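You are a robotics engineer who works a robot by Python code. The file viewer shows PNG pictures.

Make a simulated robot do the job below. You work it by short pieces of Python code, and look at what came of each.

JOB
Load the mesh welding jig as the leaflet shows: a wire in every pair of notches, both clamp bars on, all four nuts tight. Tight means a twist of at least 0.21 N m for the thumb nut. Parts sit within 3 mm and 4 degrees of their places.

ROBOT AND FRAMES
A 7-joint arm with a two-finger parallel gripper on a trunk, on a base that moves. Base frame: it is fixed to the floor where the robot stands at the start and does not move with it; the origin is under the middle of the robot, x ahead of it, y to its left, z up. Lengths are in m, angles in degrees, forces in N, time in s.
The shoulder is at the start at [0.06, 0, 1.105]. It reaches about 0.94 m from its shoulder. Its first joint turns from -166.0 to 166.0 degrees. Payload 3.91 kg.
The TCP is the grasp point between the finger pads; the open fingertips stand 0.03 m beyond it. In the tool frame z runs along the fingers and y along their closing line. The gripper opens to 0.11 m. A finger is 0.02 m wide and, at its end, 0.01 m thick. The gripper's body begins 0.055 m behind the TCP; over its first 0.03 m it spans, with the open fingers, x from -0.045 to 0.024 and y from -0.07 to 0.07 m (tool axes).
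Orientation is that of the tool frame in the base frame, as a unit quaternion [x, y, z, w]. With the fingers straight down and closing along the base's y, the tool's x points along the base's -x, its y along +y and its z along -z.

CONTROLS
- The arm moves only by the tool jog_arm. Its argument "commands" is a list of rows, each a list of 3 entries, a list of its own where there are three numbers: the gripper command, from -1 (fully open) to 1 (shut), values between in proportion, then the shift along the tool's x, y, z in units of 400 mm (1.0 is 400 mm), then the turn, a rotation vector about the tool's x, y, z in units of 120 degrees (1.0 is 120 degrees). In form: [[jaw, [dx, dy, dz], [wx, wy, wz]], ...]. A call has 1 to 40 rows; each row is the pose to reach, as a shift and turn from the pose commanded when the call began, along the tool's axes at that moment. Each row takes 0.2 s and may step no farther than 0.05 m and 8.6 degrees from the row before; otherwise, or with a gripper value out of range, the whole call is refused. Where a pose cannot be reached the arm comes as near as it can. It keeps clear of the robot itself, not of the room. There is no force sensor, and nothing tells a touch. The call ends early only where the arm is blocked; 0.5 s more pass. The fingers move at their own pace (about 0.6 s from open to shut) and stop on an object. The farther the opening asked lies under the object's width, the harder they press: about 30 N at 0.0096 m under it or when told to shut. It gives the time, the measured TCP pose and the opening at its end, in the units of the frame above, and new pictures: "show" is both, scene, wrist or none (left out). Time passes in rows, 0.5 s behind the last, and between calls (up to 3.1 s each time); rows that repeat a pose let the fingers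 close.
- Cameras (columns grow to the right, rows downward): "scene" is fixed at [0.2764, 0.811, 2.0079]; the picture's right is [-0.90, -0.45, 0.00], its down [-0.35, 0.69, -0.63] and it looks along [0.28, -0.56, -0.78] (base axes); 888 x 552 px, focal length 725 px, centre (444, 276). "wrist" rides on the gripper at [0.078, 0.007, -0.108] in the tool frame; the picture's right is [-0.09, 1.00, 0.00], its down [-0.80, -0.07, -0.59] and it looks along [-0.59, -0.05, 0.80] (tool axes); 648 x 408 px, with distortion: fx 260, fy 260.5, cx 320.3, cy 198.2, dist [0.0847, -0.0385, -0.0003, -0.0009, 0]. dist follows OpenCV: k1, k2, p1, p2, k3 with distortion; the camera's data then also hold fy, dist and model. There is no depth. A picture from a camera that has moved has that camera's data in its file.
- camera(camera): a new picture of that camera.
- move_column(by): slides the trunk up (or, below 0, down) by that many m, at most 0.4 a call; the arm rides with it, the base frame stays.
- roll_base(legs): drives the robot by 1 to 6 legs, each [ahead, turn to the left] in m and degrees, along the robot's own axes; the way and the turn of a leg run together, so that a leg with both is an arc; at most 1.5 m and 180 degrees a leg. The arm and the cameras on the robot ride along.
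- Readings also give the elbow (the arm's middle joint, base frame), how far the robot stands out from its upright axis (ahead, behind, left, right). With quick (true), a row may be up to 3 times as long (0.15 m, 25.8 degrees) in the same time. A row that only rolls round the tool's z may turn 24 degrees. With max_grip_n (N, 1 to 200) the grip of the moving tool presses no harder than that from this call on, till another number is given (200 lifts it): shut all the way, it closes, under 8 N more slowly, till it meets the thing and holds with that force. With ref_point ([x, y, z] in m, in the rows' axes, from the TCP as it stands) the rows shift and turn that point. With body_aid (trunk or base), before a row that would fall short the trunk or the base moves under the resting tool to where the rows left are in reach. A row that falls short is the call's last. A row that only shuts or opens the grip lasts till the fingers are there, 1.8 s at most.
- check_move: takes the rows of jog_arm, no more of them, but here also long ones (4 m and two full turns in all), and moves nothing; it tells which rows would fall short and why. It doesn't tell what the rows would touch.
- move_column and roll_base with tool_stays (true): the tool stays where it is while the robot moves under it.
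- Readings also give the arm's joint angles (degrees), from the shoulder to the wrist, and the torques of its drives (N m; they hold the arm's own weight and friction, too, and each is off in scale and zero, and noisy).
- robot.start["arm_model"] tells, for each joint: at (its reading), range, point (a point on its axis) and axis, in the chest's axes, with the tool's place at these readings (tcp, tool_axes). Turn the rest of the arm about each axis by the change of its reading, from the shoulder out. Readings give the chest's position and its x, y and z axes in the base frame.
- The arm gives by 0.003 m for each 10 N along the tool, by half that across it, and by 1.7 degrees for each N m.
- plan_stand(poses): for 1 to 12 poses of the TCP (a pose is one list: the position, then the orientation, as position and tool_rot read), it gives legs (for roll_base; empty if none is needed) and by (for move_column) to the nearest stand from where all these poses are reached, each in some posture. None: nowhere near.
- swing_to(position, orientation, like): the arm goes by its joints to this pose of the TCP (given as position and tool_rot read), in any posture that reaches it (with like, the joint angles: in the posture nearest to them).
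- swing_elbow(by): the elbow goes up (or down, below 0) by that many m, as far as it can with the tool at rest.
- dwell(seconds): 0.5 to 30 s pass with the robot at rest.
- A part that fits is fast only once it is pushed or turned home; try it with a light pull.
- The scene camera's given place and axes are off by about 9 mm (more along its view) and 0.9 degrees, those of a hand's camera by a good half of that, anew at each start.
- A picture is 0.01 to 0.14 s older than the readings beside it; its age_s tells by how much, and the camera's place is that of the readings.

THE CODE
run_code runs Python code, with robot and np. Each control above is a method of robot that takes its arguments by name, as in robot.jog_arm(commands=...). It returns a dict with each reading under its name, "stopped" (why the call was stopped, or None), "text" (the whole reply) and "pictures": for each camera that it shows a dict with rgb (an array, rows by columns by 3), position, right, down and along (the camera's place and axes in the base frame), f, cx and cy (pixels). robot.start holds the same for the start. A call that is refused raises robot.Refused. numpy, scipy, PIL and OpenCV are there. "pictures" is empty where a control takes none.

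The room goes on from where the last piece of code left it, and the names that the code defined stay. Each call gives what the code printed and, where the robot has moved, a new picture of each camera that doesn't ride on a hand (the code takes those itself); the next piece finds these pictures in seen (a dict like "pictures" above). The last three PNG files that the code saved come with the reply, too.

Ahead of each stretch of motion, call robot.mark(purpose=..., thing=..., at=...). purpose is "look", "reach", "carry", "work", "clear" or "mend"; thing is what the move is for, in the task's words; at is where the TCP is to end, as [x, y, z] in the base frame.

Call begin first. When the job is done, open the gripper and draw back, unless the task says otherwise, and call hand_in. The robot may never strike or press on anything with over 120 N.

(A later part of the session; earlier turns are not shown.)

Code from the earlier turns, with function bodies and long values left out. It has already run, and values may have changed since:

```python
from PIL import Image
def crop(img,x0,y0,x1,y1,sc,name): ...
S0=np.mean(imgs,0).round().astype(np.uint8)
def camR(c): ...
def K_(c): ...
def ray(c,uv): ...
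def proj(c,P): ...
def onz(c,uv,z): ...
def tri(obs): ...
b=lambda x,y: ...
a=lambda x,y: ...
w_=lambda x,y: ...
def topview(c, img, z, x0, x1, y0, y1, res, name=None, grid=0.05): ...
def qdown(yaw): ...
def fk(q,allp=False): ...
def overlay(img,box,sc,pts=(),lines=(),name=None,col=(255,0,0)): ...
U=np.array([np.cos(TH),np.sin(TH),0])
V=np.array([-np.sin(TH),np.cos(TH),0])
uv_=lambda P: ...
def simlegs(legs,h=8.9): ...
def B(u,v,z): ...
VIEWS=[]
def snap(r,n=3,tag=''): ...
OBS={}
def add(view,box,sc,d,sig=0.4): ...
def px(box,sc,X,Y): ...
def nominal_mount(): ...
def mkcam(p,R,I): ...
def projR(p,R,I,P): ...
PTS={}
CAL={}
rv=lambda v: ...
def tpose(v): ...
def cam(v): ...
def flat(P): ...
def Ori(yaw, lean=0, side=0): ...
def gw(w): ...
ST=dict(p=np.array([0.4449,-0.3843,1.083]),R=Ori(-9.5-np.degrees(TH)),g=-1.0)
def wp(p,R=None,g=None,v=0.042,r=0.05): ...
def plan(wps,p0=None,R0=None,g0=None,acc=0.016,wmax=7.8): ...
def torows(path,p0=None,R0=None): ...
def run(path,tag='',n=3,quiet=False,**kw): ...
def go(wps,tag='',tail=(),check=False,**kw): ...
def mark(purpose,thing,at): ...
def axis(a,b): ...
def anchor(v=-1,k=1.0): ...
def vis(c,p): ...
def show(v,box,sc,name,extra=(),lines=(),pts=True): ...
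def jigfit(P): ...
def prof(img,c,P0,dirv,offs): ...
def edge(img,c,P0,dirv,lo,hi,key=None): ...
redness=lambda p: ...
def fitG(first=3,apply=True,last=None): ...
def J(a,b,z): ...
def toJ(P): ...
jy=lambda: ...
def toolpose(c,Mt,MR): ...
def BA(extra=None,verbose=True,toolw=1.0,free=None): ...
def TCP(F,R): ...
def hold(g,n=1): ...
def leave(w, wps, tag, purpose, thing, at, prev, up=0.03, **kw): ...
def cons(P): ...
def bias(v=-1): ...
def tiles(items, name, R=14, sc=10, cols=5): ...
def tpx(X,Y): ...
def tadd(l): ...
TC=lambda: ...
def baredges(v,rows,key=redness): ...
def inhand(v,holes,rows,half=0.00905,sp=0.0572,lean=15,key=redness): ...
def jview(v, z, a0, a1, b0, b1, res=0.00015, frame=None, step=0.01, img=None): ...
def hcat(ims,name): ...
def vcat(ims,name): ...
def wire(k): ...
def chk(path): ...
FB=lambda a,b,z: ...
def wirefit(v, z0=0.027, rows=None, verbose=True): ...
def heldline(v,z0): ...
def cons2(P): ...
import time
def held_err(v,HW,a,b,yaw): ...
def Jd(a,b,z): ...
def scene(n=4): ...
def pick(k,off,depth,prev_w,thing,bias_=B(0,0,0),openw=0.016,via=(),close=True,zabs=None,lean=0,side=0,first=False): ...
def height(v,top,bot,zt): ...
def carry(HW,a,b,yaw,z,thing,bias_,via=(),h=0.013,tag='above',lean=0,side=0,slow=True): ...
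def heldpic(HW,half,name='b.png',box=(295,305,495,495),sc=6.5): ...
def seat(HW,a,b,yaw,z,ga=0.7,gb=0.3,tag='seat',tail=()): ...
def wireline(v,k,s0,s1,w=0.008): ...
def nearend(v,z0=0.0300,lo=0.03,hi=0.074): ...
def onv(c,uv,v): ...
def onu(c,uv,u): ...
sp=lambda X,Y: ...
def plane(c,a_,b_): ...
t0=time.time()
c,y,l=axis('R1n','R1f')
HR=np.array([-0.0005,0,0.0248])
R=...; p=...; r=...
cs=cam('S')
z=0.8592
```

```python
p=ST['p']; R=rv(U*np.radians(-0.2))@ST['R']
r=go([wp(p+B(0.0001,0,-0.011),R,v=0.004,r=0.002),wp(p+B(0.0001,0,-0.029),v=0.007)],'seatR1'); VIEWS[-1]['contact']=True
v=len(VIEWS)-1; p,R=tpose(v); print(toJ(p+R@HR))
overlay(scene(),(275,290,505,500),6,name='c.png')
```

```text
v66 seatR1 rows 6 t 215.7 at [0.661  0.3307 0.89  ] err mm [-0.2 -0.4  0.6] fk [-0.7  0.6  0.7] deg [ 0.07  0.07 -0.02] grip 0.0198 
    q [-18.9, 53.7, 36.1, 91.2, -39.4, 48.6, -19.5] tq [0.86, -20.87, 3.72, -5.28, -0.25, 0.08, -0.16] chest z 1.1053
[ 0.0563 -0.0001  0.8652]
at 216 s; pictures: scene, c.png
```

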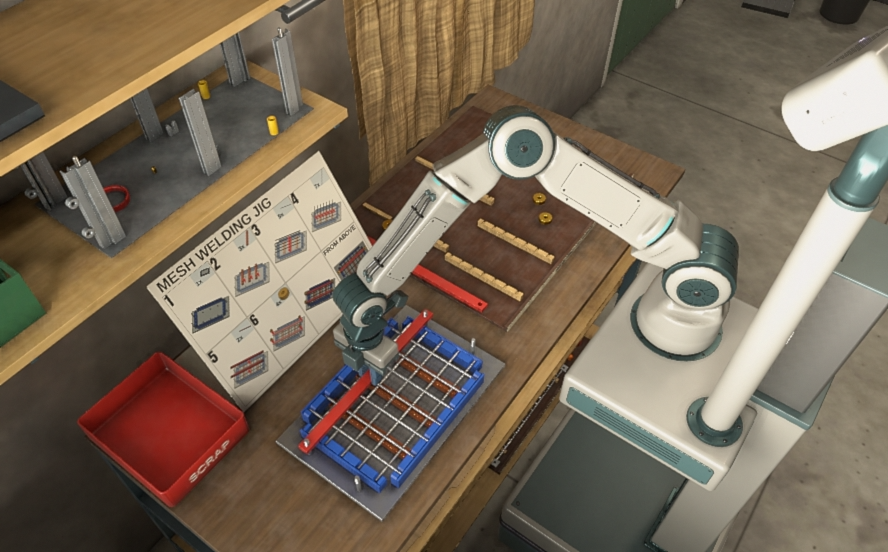

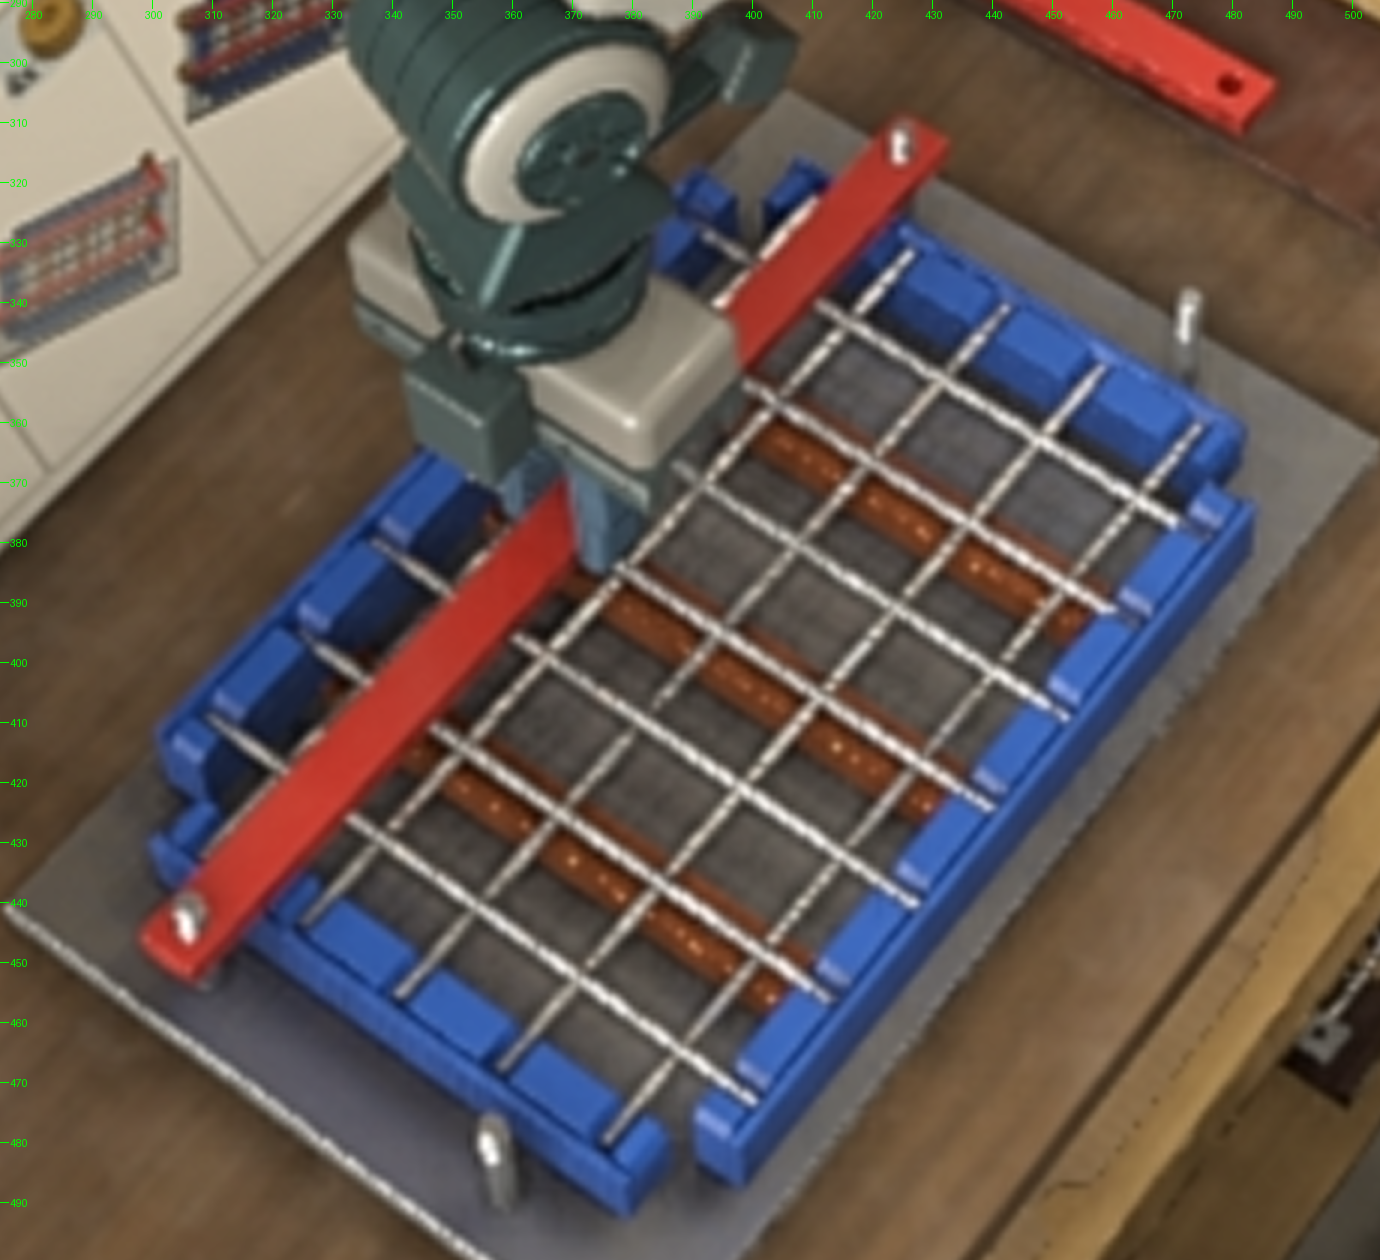

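```python
zr=0.8372
for u_ in (0.62,0.66,0.70,0.74,0.78,0.82,0.86):
    P0=B(u_,0.0555,zr); print(u_,'scene right edge',0.0555+edge(S0,cs,P0,V,-0.016,-0.005,redness), 'v1',0.0555+edge(VIEWS[1]['rgb'],cam(1),P0,V,0.004,0.016,redness) if u_<0.8 else '')
hcat([jview(v,0.8264,0.5,0.70,0.03,0.11,res=0.00018,frame=FB) for v in (61,53)]+[jview('S',0.8264,0.5,0.70,0.03,0.11,res=0.00018,frame=FB)],'a.png')
show(61,(60,110,200,280),7,'b.png',pts=False)
```

```text
0.62 scene right edge 0.04470000000000015 v1 0.06489999999999997
0.66 scene right edge 0.044200000000000135 v1 0.06479999999999997
0.7 scene right edge 0.044550000000000145 v1 0.06404999999999997
0.74 scene right edge 0.04370000000000012 v1 0.06424999999999997
0.78 scene right edge 0.04395000000000013 v1 0.06404999999999997
0.82 scene right edge 0.043500000000000115 v1 
0.86 scene right edge 0.04360000000000012 v1
at 216 s; pictures: a.png, b.png
```

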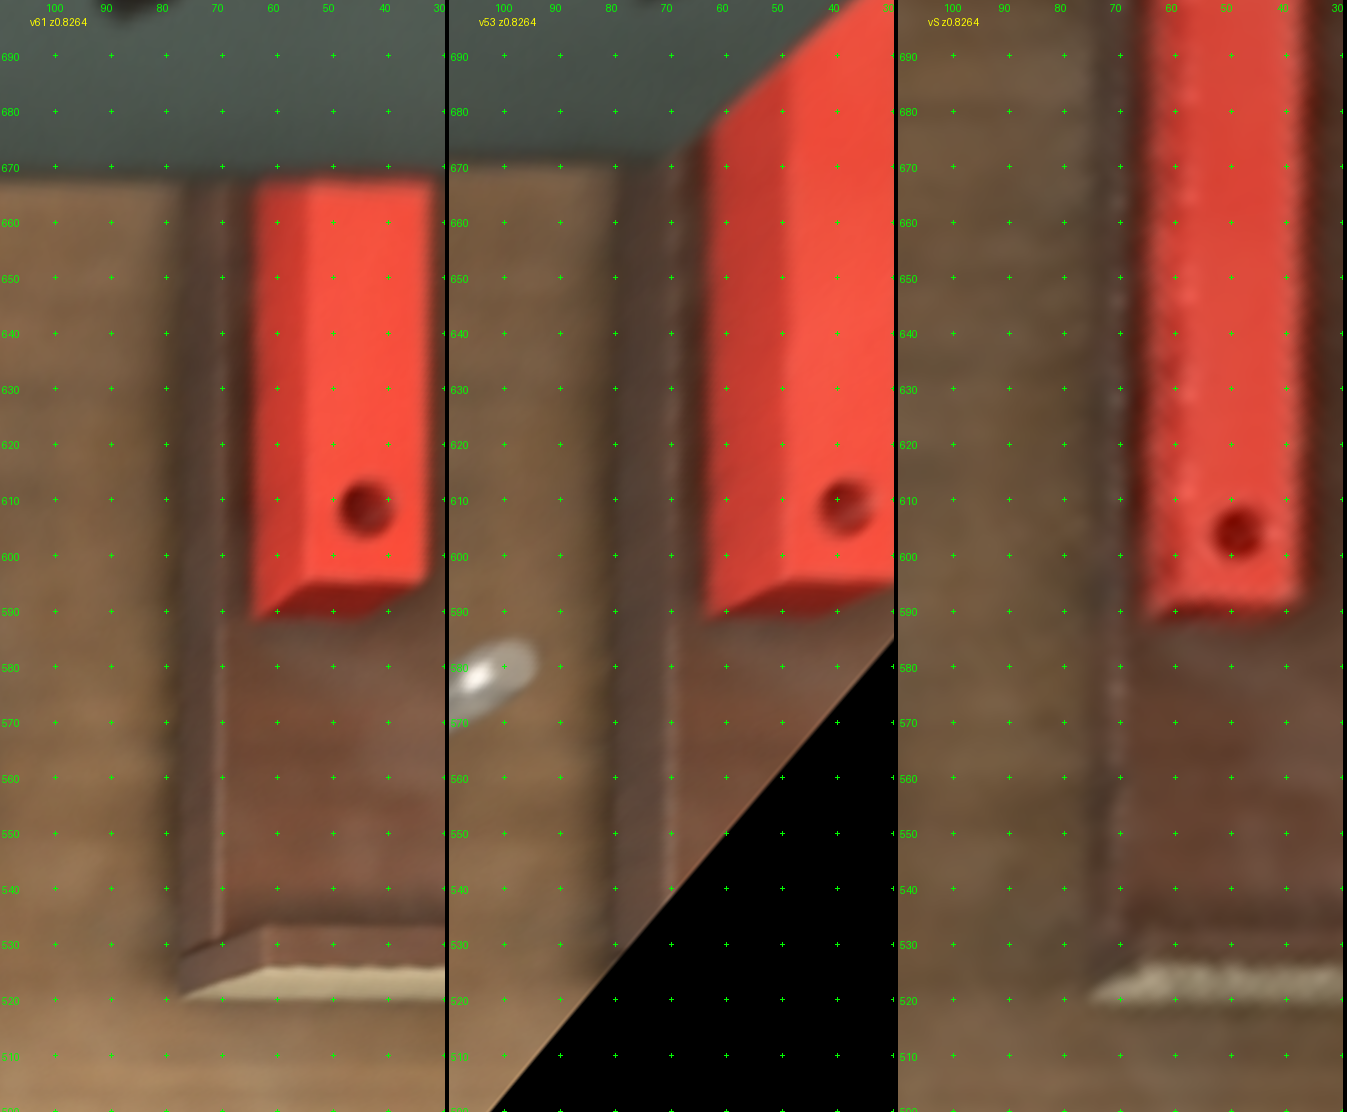

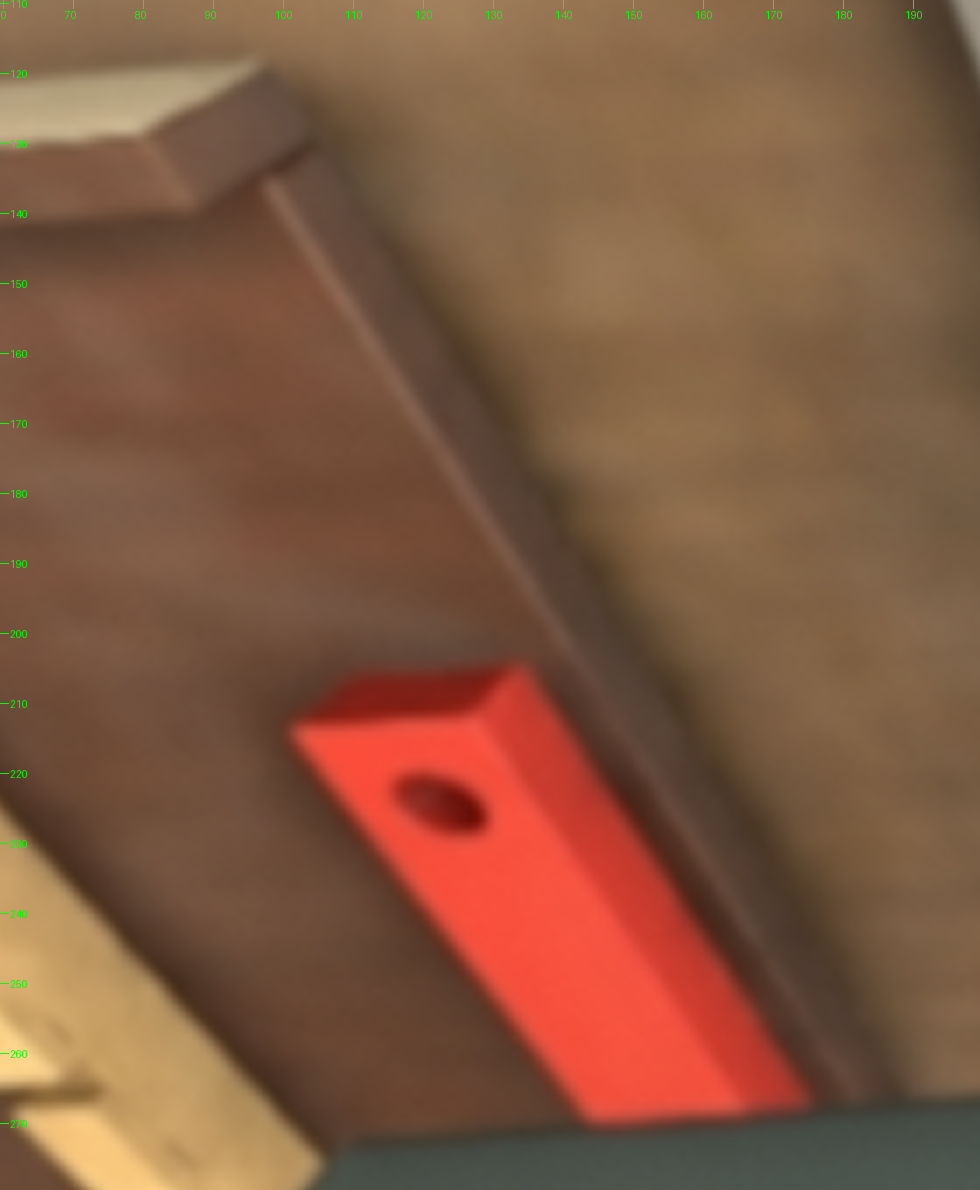

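```python
R=Ori(-0.28); gR=B(0.7706,0.0547,0.8607)-B(-0.0003,0,0.0005); p=ST['p']
path=hold(gw(0.034))+plan([wp(p+[0,0,0.075],r=0.05),wp(gR+[0,0,0.11],R,r=0.07),wp(gR+[0,0,0.025],r=0.01),wp(gR,v=0.012)],g0=gw(0.034))
if chk(path):
    mark('reach','second clamp bar',gR); r=run(path,'atR2'); v=len(VIEWS)-1
    show(v,(0,0,648,290),2.4,'a.png')
    p,R=tpose(v)
    for xx in (0.07,0.04,0.02,-0.04):
        P0=p+R@np.array([xx,0,0]); P0[2]=0.8372
        a_=edge(VIEWS[v]['rgb'],cam(v),P0,R[:,1],-0.014,-0.006,redness); b_=edge(VIEWS[v]['rgb'],cam(v),P0,R[:,1],0.006,0.014,redness); print(xx,a_,b_)
    overlay(scene(),(275,290,505,500),6,name='c.png')
```

```text
v67 atR2 rows 23 t 221.0 at [0.7706 0.0545 0.8611] err mm [-0.3 -0.2  0.9] fk [-0.6  0.2  1.3] deg [ 0.28 -0.04  0.04] grip 0.0346 
    q [-0.8, 48.9, 14.8, 97.3, -18.5, 36.1, 25.4] tq [0.36, -20.28, 0.64, -4.76, -0.2, 0.07, -0.16] chest z 1.1052
0.07 -0.010300000000000023 0.009749999999999977
0.04 -0.010350000000000022 0.009599999999999978
0.02 -0.010450000000000022 0.009799999999999977
-0.04 -0.01070000000000002 0.009799999999999977
at 221 s; pictures: scene, a.png, c.png
```

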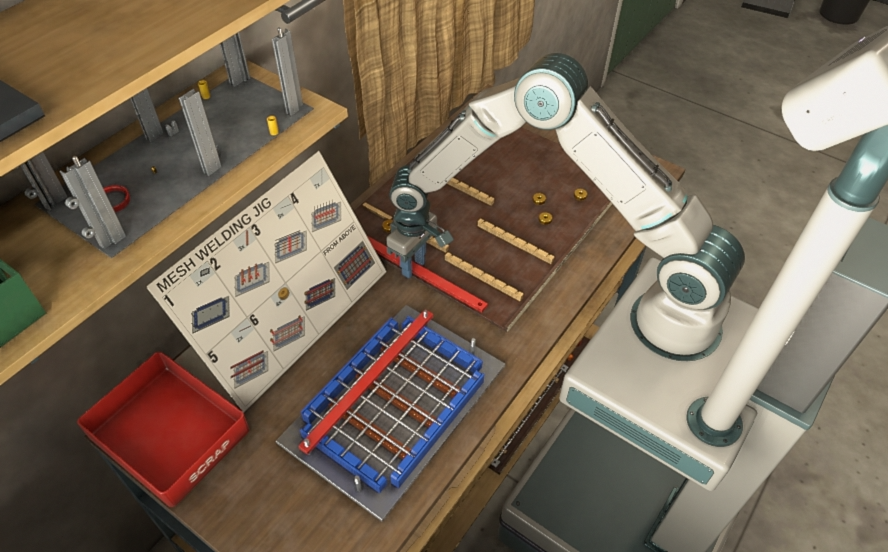

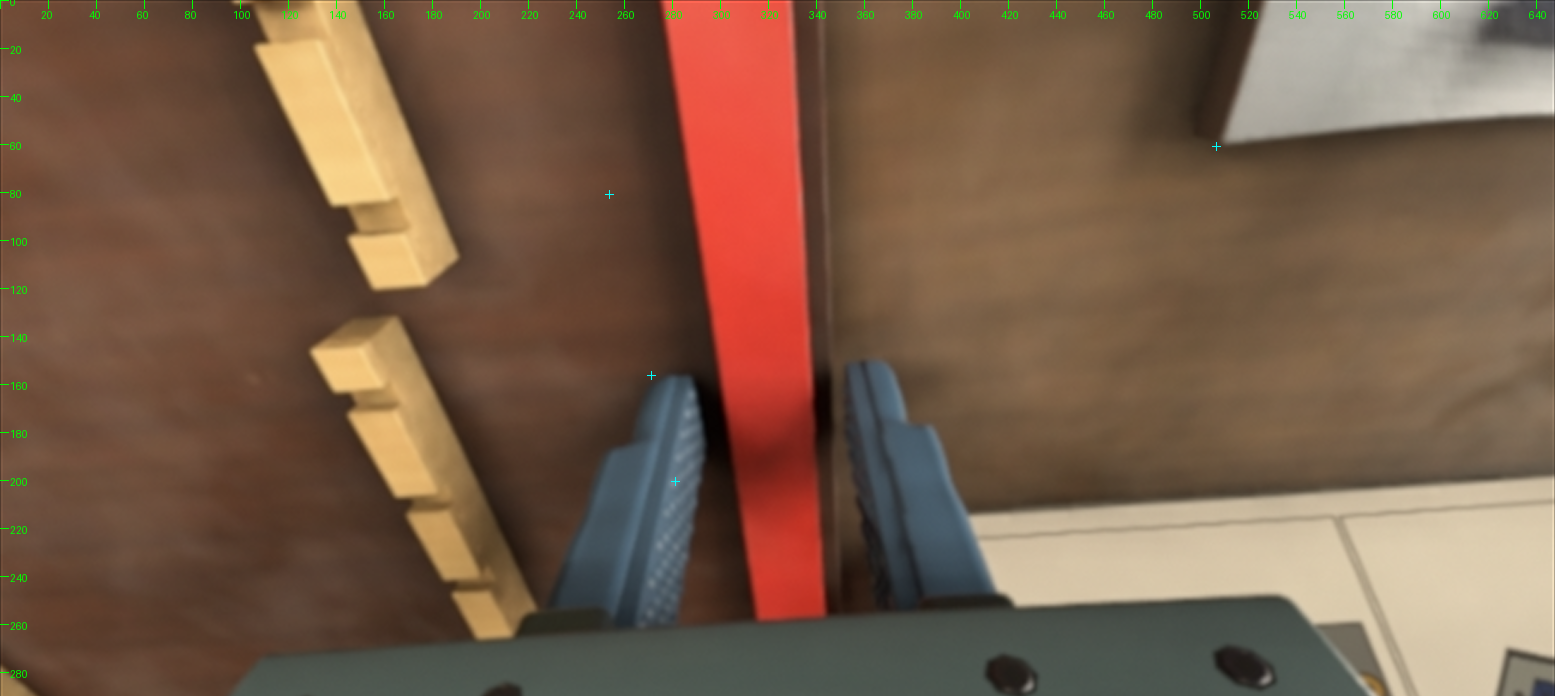

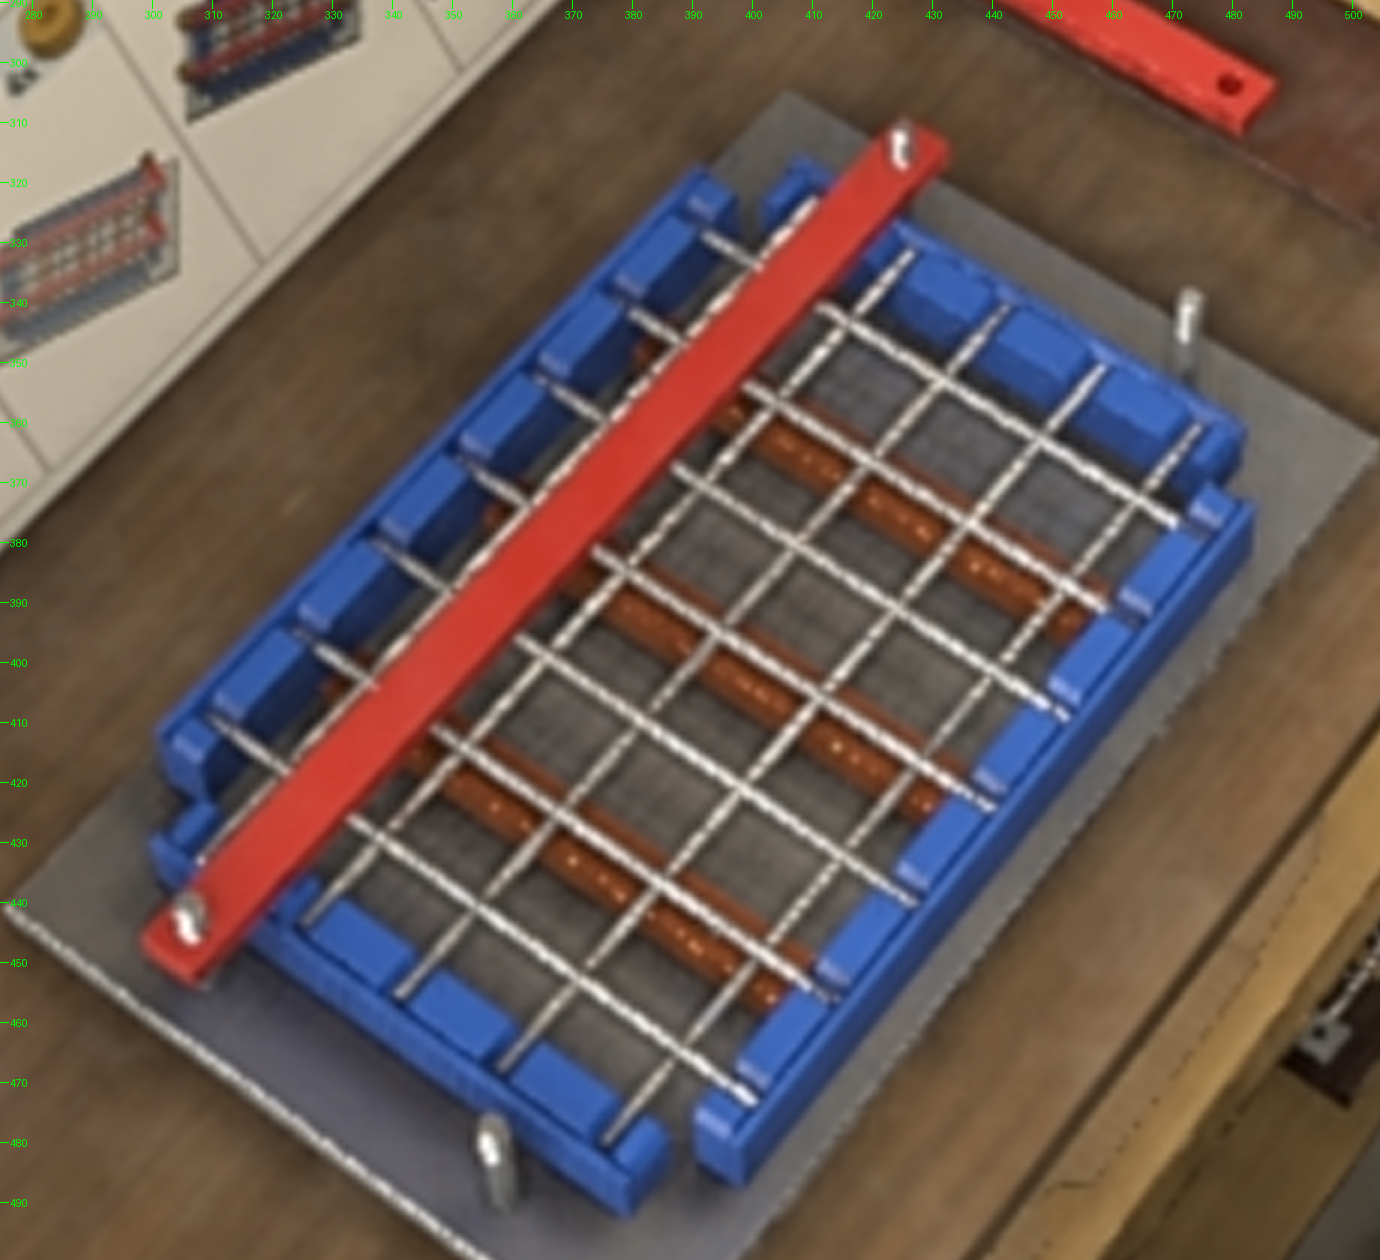

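```python
print(ST)
print(HR)
print({k:np.round(uv_(v),4) for k,v in PTS.items() if k[0] in 'ns'})
```

```text
{'p': array([ 0.7701, -0.0652,  0.8602]), 'R': array([[-0.9872,  0.1595,  0.    ],
       [ 0.1595,  0.9872,  0.    ],
       [ 0.    ,  0.    , -1.    ]]), 'g': 0.3818181818181817, 'r': {'stopped': None, 'text': "t: 221.0\nposition: [0.77, -0.0651, 0.8611]\ntool_rot: [0.079, 0.997, 0.002, 0.0]\ngrip_width: 0.0346\njoint angles: [-0.8, 48.9, 14.8, 97.3, -18.5, 36.1, 25.4]\njoint torques: [0.36, -20.28, 0.64, -4.76, -0.2, 0.07, -0.16]\nelbow: [0.54, -0.1251, 1.3269]\njoints allow a turn about the tool's z of: [210.0, -230.0]\ntrunk travel left (down, up): [-0.55, 0.06]\nrobot x, y, heading: [0.1696, -0.0747, -9.3]\nstands out: [0.646, 0.255, 0.258, 0.258]\nchest position: [0.1723, -0.0744, 1.1052]\nchest axes: [[0.9863, -0.1652, 0.0], [0.1652, 0.9863, -0.0001], [0.0, 0.0001, 1.0]]", 't': 221.0, 'position': [0.77, -0.0651, 0.8611], 'tool_rot': [0.079, 0.997, 0.002, 0.0], 'grip_width': 0.0346, 'joint angles': [-0.8, 48.9, 14.8, 97.3, -18.5, 36.1, 25.4], 'joint torques': [0.36, -20.28, 0.64, -4.76, -0.2, 0.07, -0.16], 'elbow': [0.54, -0.1251, 1.3269], "joints allow a turn about the tool's z of": [210.0, -230.0], 'trunk travel left (down, up)': [-0.55, 0.06], 'robot x, y, heading': [0.1696, -0.0747, -9.3], 'stands out': [0.646, 0.255, 0.258, 0.258], 'chest position': [0.1723, -0.0744, 1.1052], 'chest axes': [[0.9863, -0.1652, 0.0], [0.1652, 0.9863, -0.0001], [0.0, 0.0001, 1.0]], 'pictures': {}}}
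[-0.0005  0.      0.0248]
{'nA': array([ 0.5872, -0.3493,  0.8427]), 'nB': array([ 0.6579, -0.2795,  0.8428]), 'nC': array([ 0.6145, -0.2335,  0.8427]), 'snr': array([0.5468, 0.1609, 0.878 ]), 'sfr': array([0.6607, 0.1603, 0.8778]), 'sfl': array([0.6626, 0.5022, 0.8779]), 'snl': array([0.5486, 0.5029, 0.8784])}
at 221 s; pictures: none, as the robot has not moved
```

```python
im=scene(2); Image.fromarray(im).save('scene_now.png')
```

```text
at 221 s; pictures: scene_now.png
```

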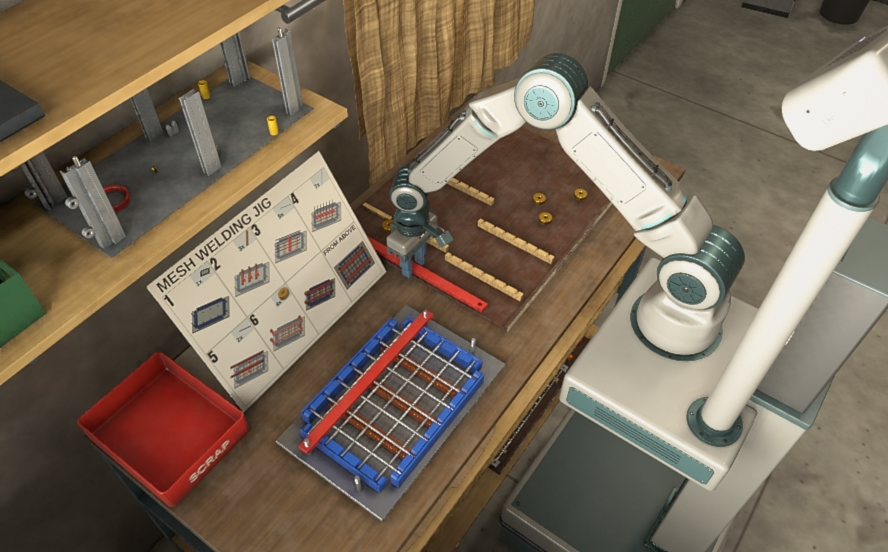

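```python
mark('reach','second clamp bar',ST['p'])
r=run(hold(1.0),'closeR2')
vi=len(VIEWS)-1
p,R=tpose(vi); print(uv_(p))
a=Image.fromarray(VIEWS[vi]['rgb']).resize((1296,816),Image.LANCZOS); a.save('w.png')
print([ (i,c['tag'],np.round(uv_(c['cmd'][0]),4),c['g']) for i,c in enumerate(VIEWS) if i>=60])
```

```text
v68 closeR2 rows 1 t 221.5 at [0.7707 0.0541 0.861 ] err mm [-0.2 -0.6  0.8] fk [-0.3 -0.9  1.1] deg [ 0.22 -0.05  0.01] grip 0.0196 
    q [-0.8, 48.9, 14.7, 97.3, -18.6, 36.1, 25.4] tq [0.39, -19.94, 0.85, -5.25, -0.1, 0.08, -0.15] chest z 1.1052
[0.7707 0.0541 0.861 ]
[(60, 'close', array([ 0.9617, -0.0984,  0.8602]), 0.0026), (61, 'above', array([0.5477, 0.2175, 0.8934]), 0.0026), (62, 'seat', array([0.5478, 0.2173, 0.8817]), 0.0026), (63, 'atR1', array([ 0.7999, -0.3154,  0.8602]), 0.0334), (64, 'closeR1', array([ 0.7999, -0.3154,  0.8602]), 0.0198), (65, 'aboveStudsF', array([0.6611, 0.3311, 0.9184]), 0.0198), (66, 'seatR1', array([0.6612, 0.3311, 0.8894]), 0.0198), (67, 'atR2', array([0.7709, 0.0547, 0.8602]), 0.0346), (68, 'closeR2', array([0.7709, 0.0547, 0.8602]), 0.0196)]
at 222 s; pictures: scene, w.png
```

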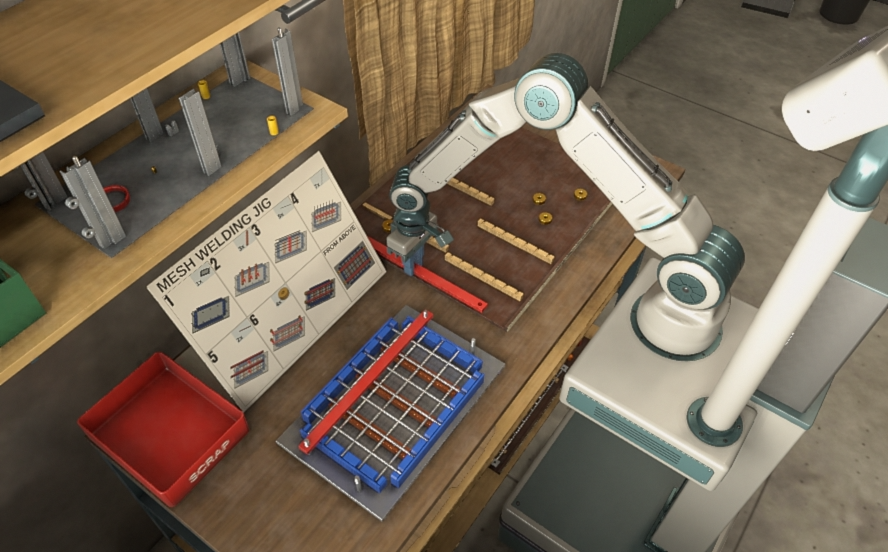

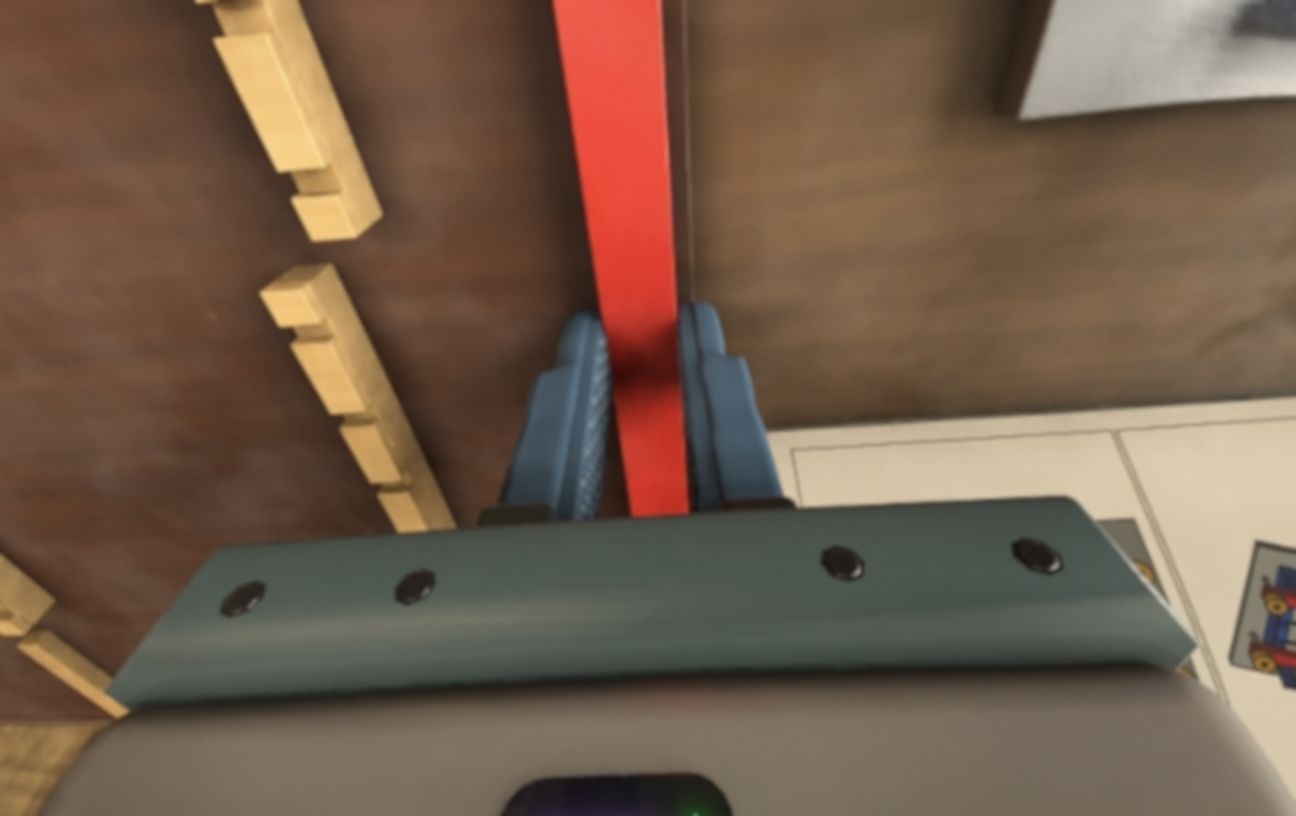

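```python
HR=np.array([0,0,0.0239])
g=ST['p'].copy(); R2=Ori(90+jy())
t=J(-0.0569,0,0.8941)-R2@HR-B(0.0005,-0.0003,0.0005)
print(uv_(t))
wps=[wp(g+[0,0,0.015],v=0.008,r=0.005),wp(B(0.765,0.050,0.955),r=0.04),wp(B(0.655,0.06,0.968),Ori(6),r=0.05),wp(B(0.60,0.23,0.975),Ori(66),r=0.06),wp(t+[0,0,0.06],R2,r=0.035),wp(t+[0,0,0.017],R2,r=0.005),wp(t,R2,v=0.009)]
path=plan(wps); print(len(path))
for p,R,_ in path[::2]:
    e1=p+R@(HR+[0.19,0,0.011]); e2=p+R@(HR+[-0.19,0,0.011])
    print(np.round(uv_(p),3),np.round(uv_(e1),3),np.round(uv_(e2),3))
print(chk(path))
```

```text
[0.5473 0.3322 0.9175]
25
[0.771 0.055 0.866] [0.581 0.056 0.831] [0.961 0.054 0.831]
[0.77  0.054 0.885] [0.58  0.055 0.85 ] [0.96  0.053 0.85 ]
[0.76  0.051 0.941] [0.57  0.052 0.906] [0.95  0.05  0.906]
[0.712 0.055 0.961] [0.523 0.046 0.926] [0.902 0.064 0.926]
[0.655 0.079 0.968] [0.468 0.048 0.933] [0.843 0.11  0.933]
[0.638 0.112 0.97 ] [0.465 0.034 0.935] [0.811 0.191 0.935]
[0.624 0.155 0.972] [0.478 0.034 0.937] [0.771 0.276 0.937]
[0.61  0.197 0.974] [0.501 0.042 0.939] [0.72  0.352 0.939]
[0.592 0.242 0.975] [0.526 0.064 0.94 ] [0.658 0.42  0.94 ]
[0.56  0.307 0.977] [0.54  0.118 0.942] [0.58  0.496 0.942]
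[0.547 0.332 0.961] [0.546 0.142 0.926] [0.548 0.522 0.926]
[0.547 0.332 0.932] [0.546 0.142 0.897] [0.548 0.522 0.897]
[0.547 0.332 0.918] [0.546 0.142 0.883] [0.548 0.522 0.883]
True
at 222 s; pictures: scene
```

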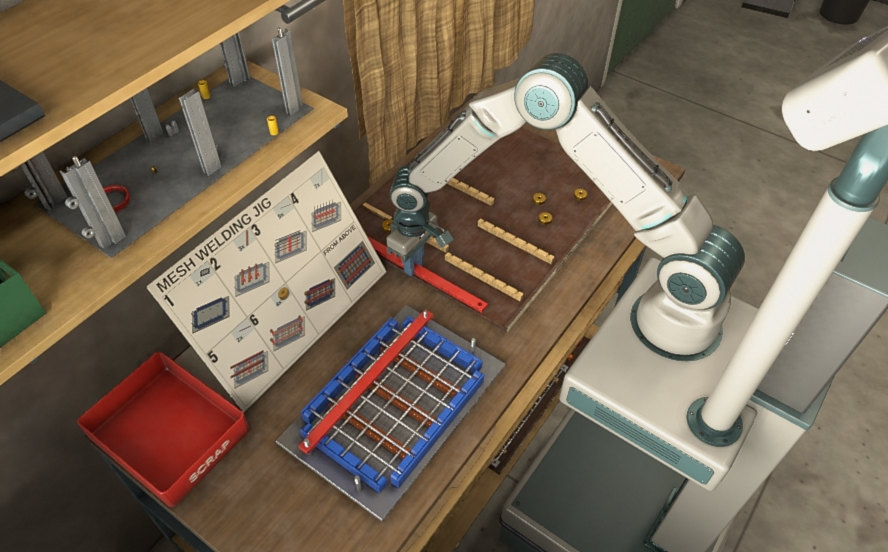

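```python
for z in (0.8,0.85,0.9,0.95): print(z,np.round(uv_(onz(cam('S'),[566,376],z)),3),np.round(uv_(onz(cam('S'),[640,272],z)),3))
wps=[wp(g+[0,0,0.015],v=0.008,r=0.005),wp(B(0.765,0.046,0.955),r=0.04),wp(B(0.655,0.046,0.972),r=0.03),wp(B(0.60,0.23,0.978),Ori(64),r=0.06),wp(t+[0,0,0.06],R2,r=0.035),wp(t+[0,0,0.017],R2,r=0.005),wp(t,R2,v=0.009)]
path=plan(wps); print(len(path))
for p,R,_ in path[4:16]:
    e1=p+R@(HR+[0.19,0,0.011]); e2=p+R@(HR+[-0.19,0.011,0.011])
    print(np.round(uv_(p),3),np.round(uv_(e1),3),np.round(uv_(e2),3),'leaflet u at that z %.3f'%(0.815+(e2[2]-0.825)*0.573))
print(chk(path))
```

```text
0.8 [0.378 0.08  0.8  ] [ 0.377 -0.248  0.8  ]
0.85 [0.368 0.112 0.85 ] [ 0.367 -0.204  0.85 ]
0.9 [0.359 0.143 0.9  ] [ 0.358 -0.159  0.9  ]
0.95 [0.349 0.174 0.95 ] [ 0.348 -0.114  0.95 ]
25
[0.757 0.047 0.945] [0.567 0.048 0.91 ] [0.947 0.057 0.91 ] leaflet u at that z 0.864
[0.729 0.046 0.96 ] [0.539 0.047 0.926] [0.919 0.056 0.926] leaflet u at that z 0.873
[0.693 0.046 0.966] [0.503 0.047 0.931] [0.883 0.056 0.931] leaflet u at that z 0.876
[0.662 0.052 0.971] [0.472 0.053 0.936] [0.852 0.062 0.936] leaflet u at that z 0.879
[0.651 0.064 0.972] [0.462 0.047 0.937] [0.839 0.092 0.937] leaflet u at that z 0.879
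[0.644 0.084 0.973] [0.459 0.041 0.938] [0.826 0.137 0.938] leaflet u at that z 0.880
[0.637 0.106 0.974] [0.459 0.039 0.939] [0.811 0.184 0.939] leaflet u at that z 0.880
[0.63  0.128 0.975] [0.463 0.038 0.94 ] [0.792 0.229 0.94 ] leaflet u at that z 0.881
[0.624 0.151 0.975] [0.471 0.038 0.941] [0.77  0.272 0.941] leaflet u at that z 0.881
[0.617 0.173 0.976] [0.481 0.041 0.941] [0.746 0.313 0.941] leaflet u at that z 0.882
[0.61  0.194 0.977] [0.493 0.045 0.942] [0.719 0.35  0.942] leaflet u at that z 0.882
[0.604 0.213 0.977] [0.508 0.049 0.942] [0.69  0.382 0.942] leaflet u at that z 0.882
True
at 222 s; pictures: scene
```

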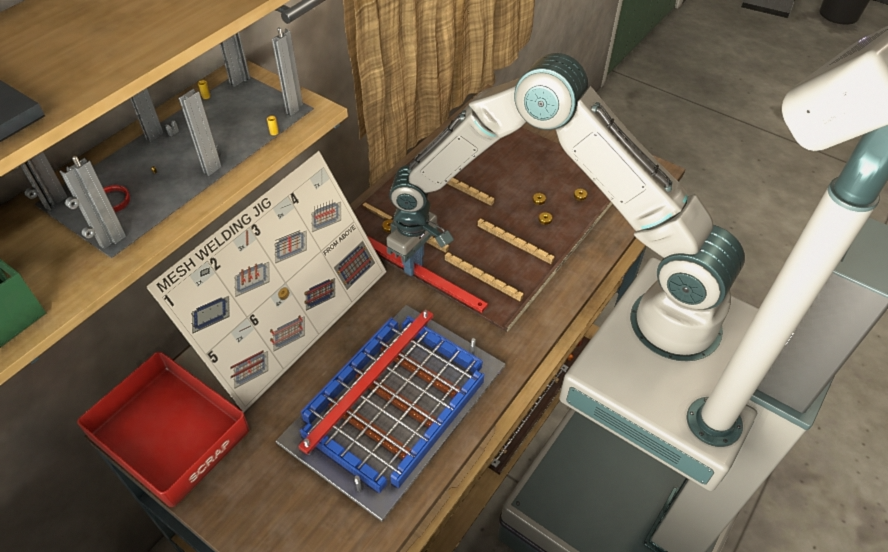

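```python
mark('carry','second clamp bar',t-[0,0,0.029])
r=run(path,'aboveStudsN')
vi=len(VIEWS)-1
Sn=scene(4)
p,R=tpose(vi)
for s in (1,-1):
    h=p+R@(HR+[s*0.171,0,0]); print('hole by readings',np.round(toJ(h),4))
ims=[]
for b in (-0.171,0.171):
    c=proj(cam('S'),J(-0.0569,b,0.893)); box=(int(c[0])-22,int(c[1])-18,int(c[0])+22,int(c[1])+26)
    ims.append(overlay(Sn,box,14,pts=[c,proj(cam('S'),J(-0.0569,b,0.8782))],col=(0,255,255))); print(box,c)
hcat(ims).save('s.png')
Image.fromarray(VIEWS[vi]['rgb']).resize((1296,816),Image.LANCZOS).save('w.png')
```

```text
v69 aboveStudsN rows 25 t 226.9 at [0.5473 0.3328 0.9181] err mm [0.  0.6 0.6] fk [0.1 1.5 1.1] deg [-0.14  0.1  -0.24] grip 0.0196 
    q [-23.1, 42.9, 38.1, 108.4, -38.6, 42.4, -6.6] tq [0.21, -17.06, 2.94, -5.49, -0.28, 0.06, -0.07] chest z 1.1045
hole by readings [-0.0581 -0.1701  0.8946]
hole by readings [-0.0567  0.1719  0.8938]
(451, 316, 495, 360) [473.3825 334.5421]
(333, 454, 377, 498) [355.94  472.783]
Traceback (most recent call last):
  File "code84", line 13, in <module>
    hcat(ims).save('s.png')
    ~~~~^^^^^
TypeError: hcat() missing 1 required positional argument: 'name'
at 227 s; pictures: scene
```

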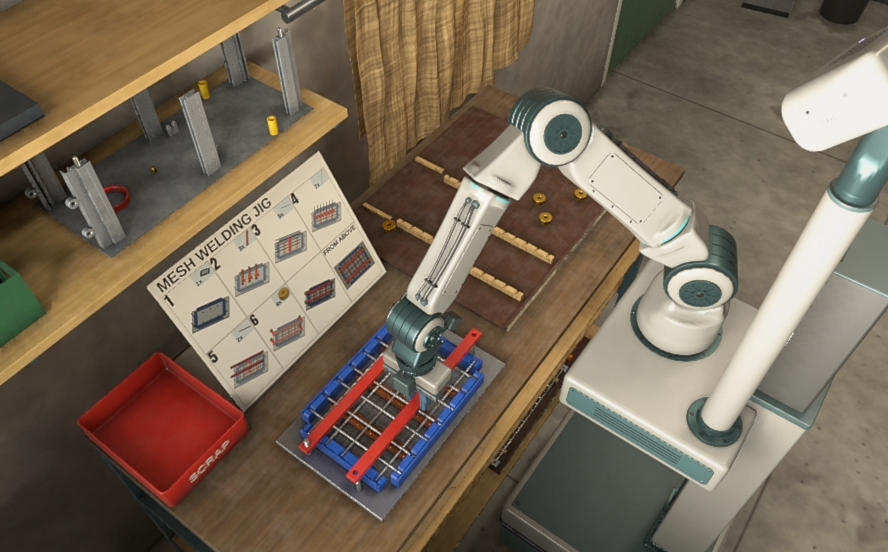

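```python
hcat(ims,'s.png')
Image.fromarray(VIEWS[vi]['rgb']).resize((1296,816),Image.LANCZOS).save('w.png')
```

```text
at 227 s; pictures: s.png, w.png
```

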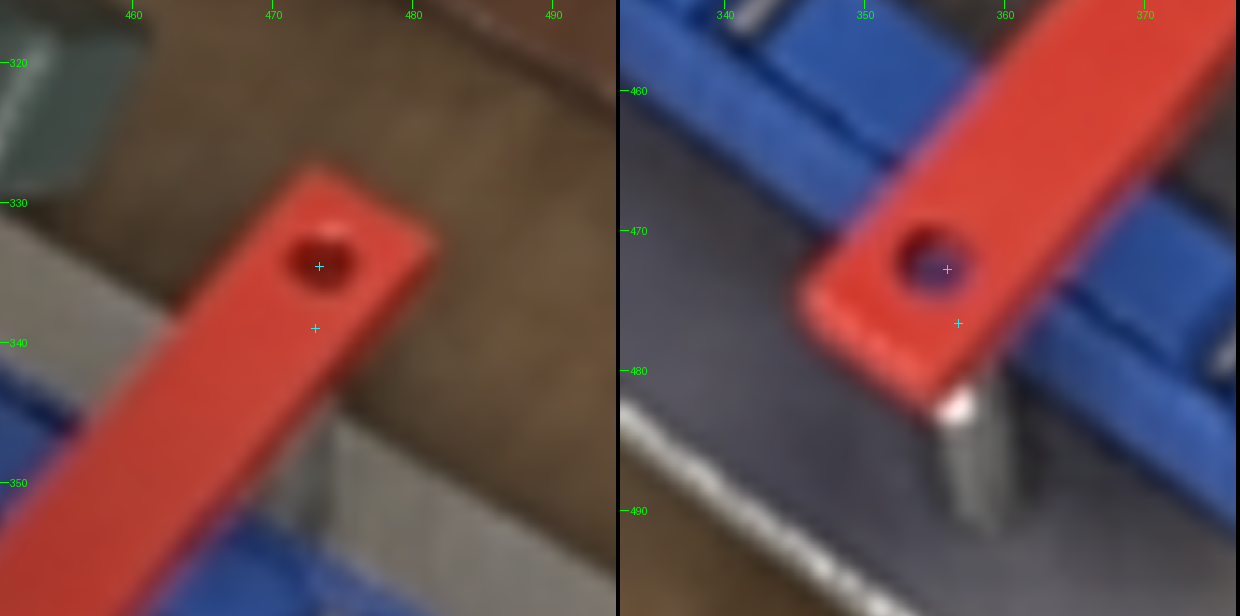

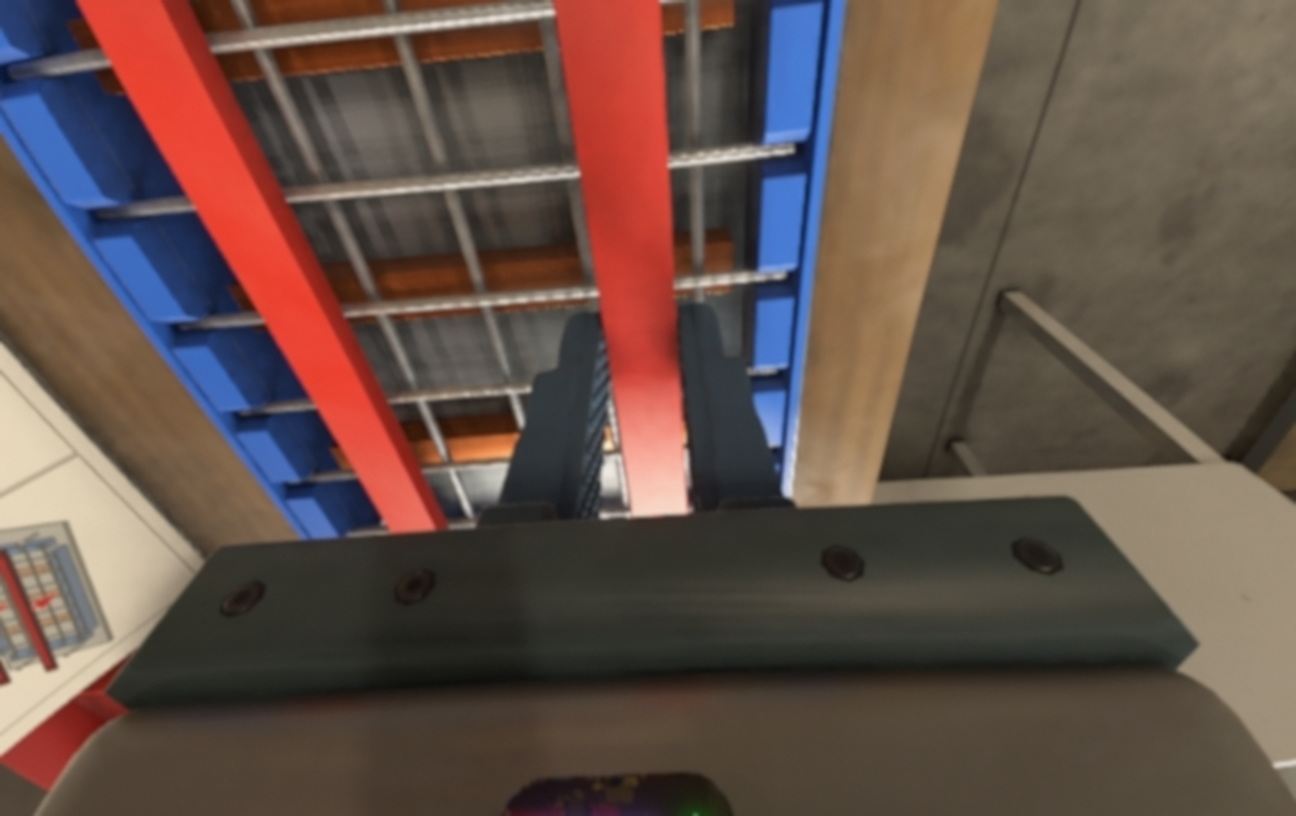

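```python
hr=px((451,316,495,360),14,321,263); hl=px((333,454,377,498),14,933-620,261)
for z in (0.891,0.893,0.895): print(z,np.round(toJ(onz(cam('S'),hr,z)),4),np.round(toJ(onz(cam('S'),hl,z)),4))
tc=TC()
for v in (64,65,68,69):
    img=VIEWS[v]['rgb']; o=[]
    for x in (0.07,0.05,0.03,-0.03):
        P0=np.array([x,0,0.0239]); l=edge(img,tc,P0,np.array([0,1.,0]),-0.015,-0.007,redness); h=edge(img,tc,P0,np.array([0,1.,0]),0.007,0.015,redness)
        o.append((x,round(l*1e3,2),round(h*1e3,2)))
    print(v,o)
# bar edges and jig in scene picture
for b in (-0.17,-0.14,-0.11,0.06,0.1,0.14,0.17):
    P0=J(-0.0569,b,0.8935); print(b,round(1e3*edge(Sn,cam('S'),P0,Jd(1,0,0),0.007,0.016,redness),2),round(1e3*edge(Sn,cam('S'),P0,Jd(1,0,0),-0.016,-0.007,redness),2))
for b in (-0.14,0.1,0.14):
    P0=J(0.0569,b,0.8648); print('R1',b,round(1e3*edge(Sn,cam('S'),P0,Jd(1,0,0),0.007,0.016,redness),2),round(1e3*edge(Sn,cam('S'),P0,Jd(1,0,0),-0.018,-0.007,redness),2))
```

```text
0.891 [-0.056  -0.1727  0.891 ] [-0.0541  0.1706  0.891 ]
0.893 [-0.0567 -0.1715  0.893 ] [-0.0548  0.1712  0.893 ]
0.895 [-0.0575 -0.1703  0.895 ] [-0.0556  0.1718  0.895 ]
64 [(0.07, np.float64(-10.35), np.float64(9.65)), (0.05, np.float64(-10.35), np.float64(9.85)), (0.03, np.float64(-10.3), np.float64(9.65)), (-0.03, np.float64(-10.45), np.float64(10.05))]
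65 [(0.07, np.float64(-10.2), np.float64(9.75)), (0.05, np.float64(-10.25), np.float64(9.7)), (0.03, np.float64(-10.4), np.float64(9.7)), (-0.03, np.float64(-12.0), np.float64(10.75))]
68 [(0.07, np.float64(-10.15), np.float64(9.75)), (0.05, np.float64(-10.2), np.float64(9.75)), (0.03, np.float64(-10.35), np.float64(9.75)), (-0.03, np.float64(-10.55), np.float64(10.0))]
69 [(0.07, np.float64(-10.15), np.float64(9.85)), (0.05, np.float64(-10.15), np.float64(10.05)), (0.03, np.float64(-10.15), np.float64(9.8)), (-0.03, np.float64(-14.7), np.float64(10.75))]
-0.17 10.65 -12.2
-0.14 10.05 -12.3
-0.11 10.65 -12.7
0.06 11.55 -10.95
0.1 11.6 -9.4
0.14 11.75 -10.8
0.17 11.75 -11.1
R1 -0.14 15.65 -13.35
R1 0.1 10.1 -14.1
R1 0.14 10.0 -13.35
at 227 s; pictures: none, as the robot has not moved
```

```python
t0=ST['p'].copy(); R3=Ori(90+jy()+0.25)
d=Jd(-0.0009,0,0)
mark('carry','second clamp bar',t0+d-[0,0,0.029])
r=go([wp(t0+d-[0,0,0.002],R3,v=0.003,r=0.001),wp(t0+d-[0,0,0.011],v=0.004,r=0.002),wp(t0+d-[0,0,0.029],v=0.007)],'seatR2')
vi=len(VIEWS)-1
Sn=scene(4); ims=[]
for b in (-0.171,0.171):
    c=proj(cam('S'),J(-0.0569,b,0.87)); box=(int(c[0])-22,int(c[1])-18,int(c[0])+22,int(c[1])+26)
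    ims.append(overlay(Sn,box,14,pts=[proj(cam('S'),J(-0.0569,b,z)) for z in (0.8782,0.8648)],col=(0,255,255)))
hcat(ims,'s.png')
Image.fromarray(VIEWS[vi]['rgb']).resize((1296,816),Image.LANCZOS).save('w.png')
img=VIEWS[vi]['rgb']
print([(x,round(1e3*edge(img,tc,np.array([x,0,0.0239]),np.array([0,1.,0]),-0.015,-0.007,redness),2),round(1e3*edge(img,tc,np.array([x,0,0.0239]),np.array([0,1.,0]),0.007,0.015,redness),2)) for x in (0.07,0.05,0.03)])
```

```text
v70 seatR2 rows 6 t 228.3 at [0.5464 0.3323 0.8923] err mm [-0.   0.1  3.8] fk [-0.5  0.5  3.1] deg [ 0.43 -0.02 -0.17] grip 0.0196 
    q [-24.6, 45.3, 35.7, 109.1, -41.0, 38.7, -5.0] tq [1.25, -14.7, 1.68, -3.34, -0.07, 0.77, -0.24] chest z 1.1046
[(0.07, np.float64(-9.85), np.float64(9.85)), (0.05, np.float64(-10.1), np.float64(10.0)), (0.03, np.float64(-10.25), np.float64(9.8))]
at 228 s; pictures: scene, s.png, w.png
```

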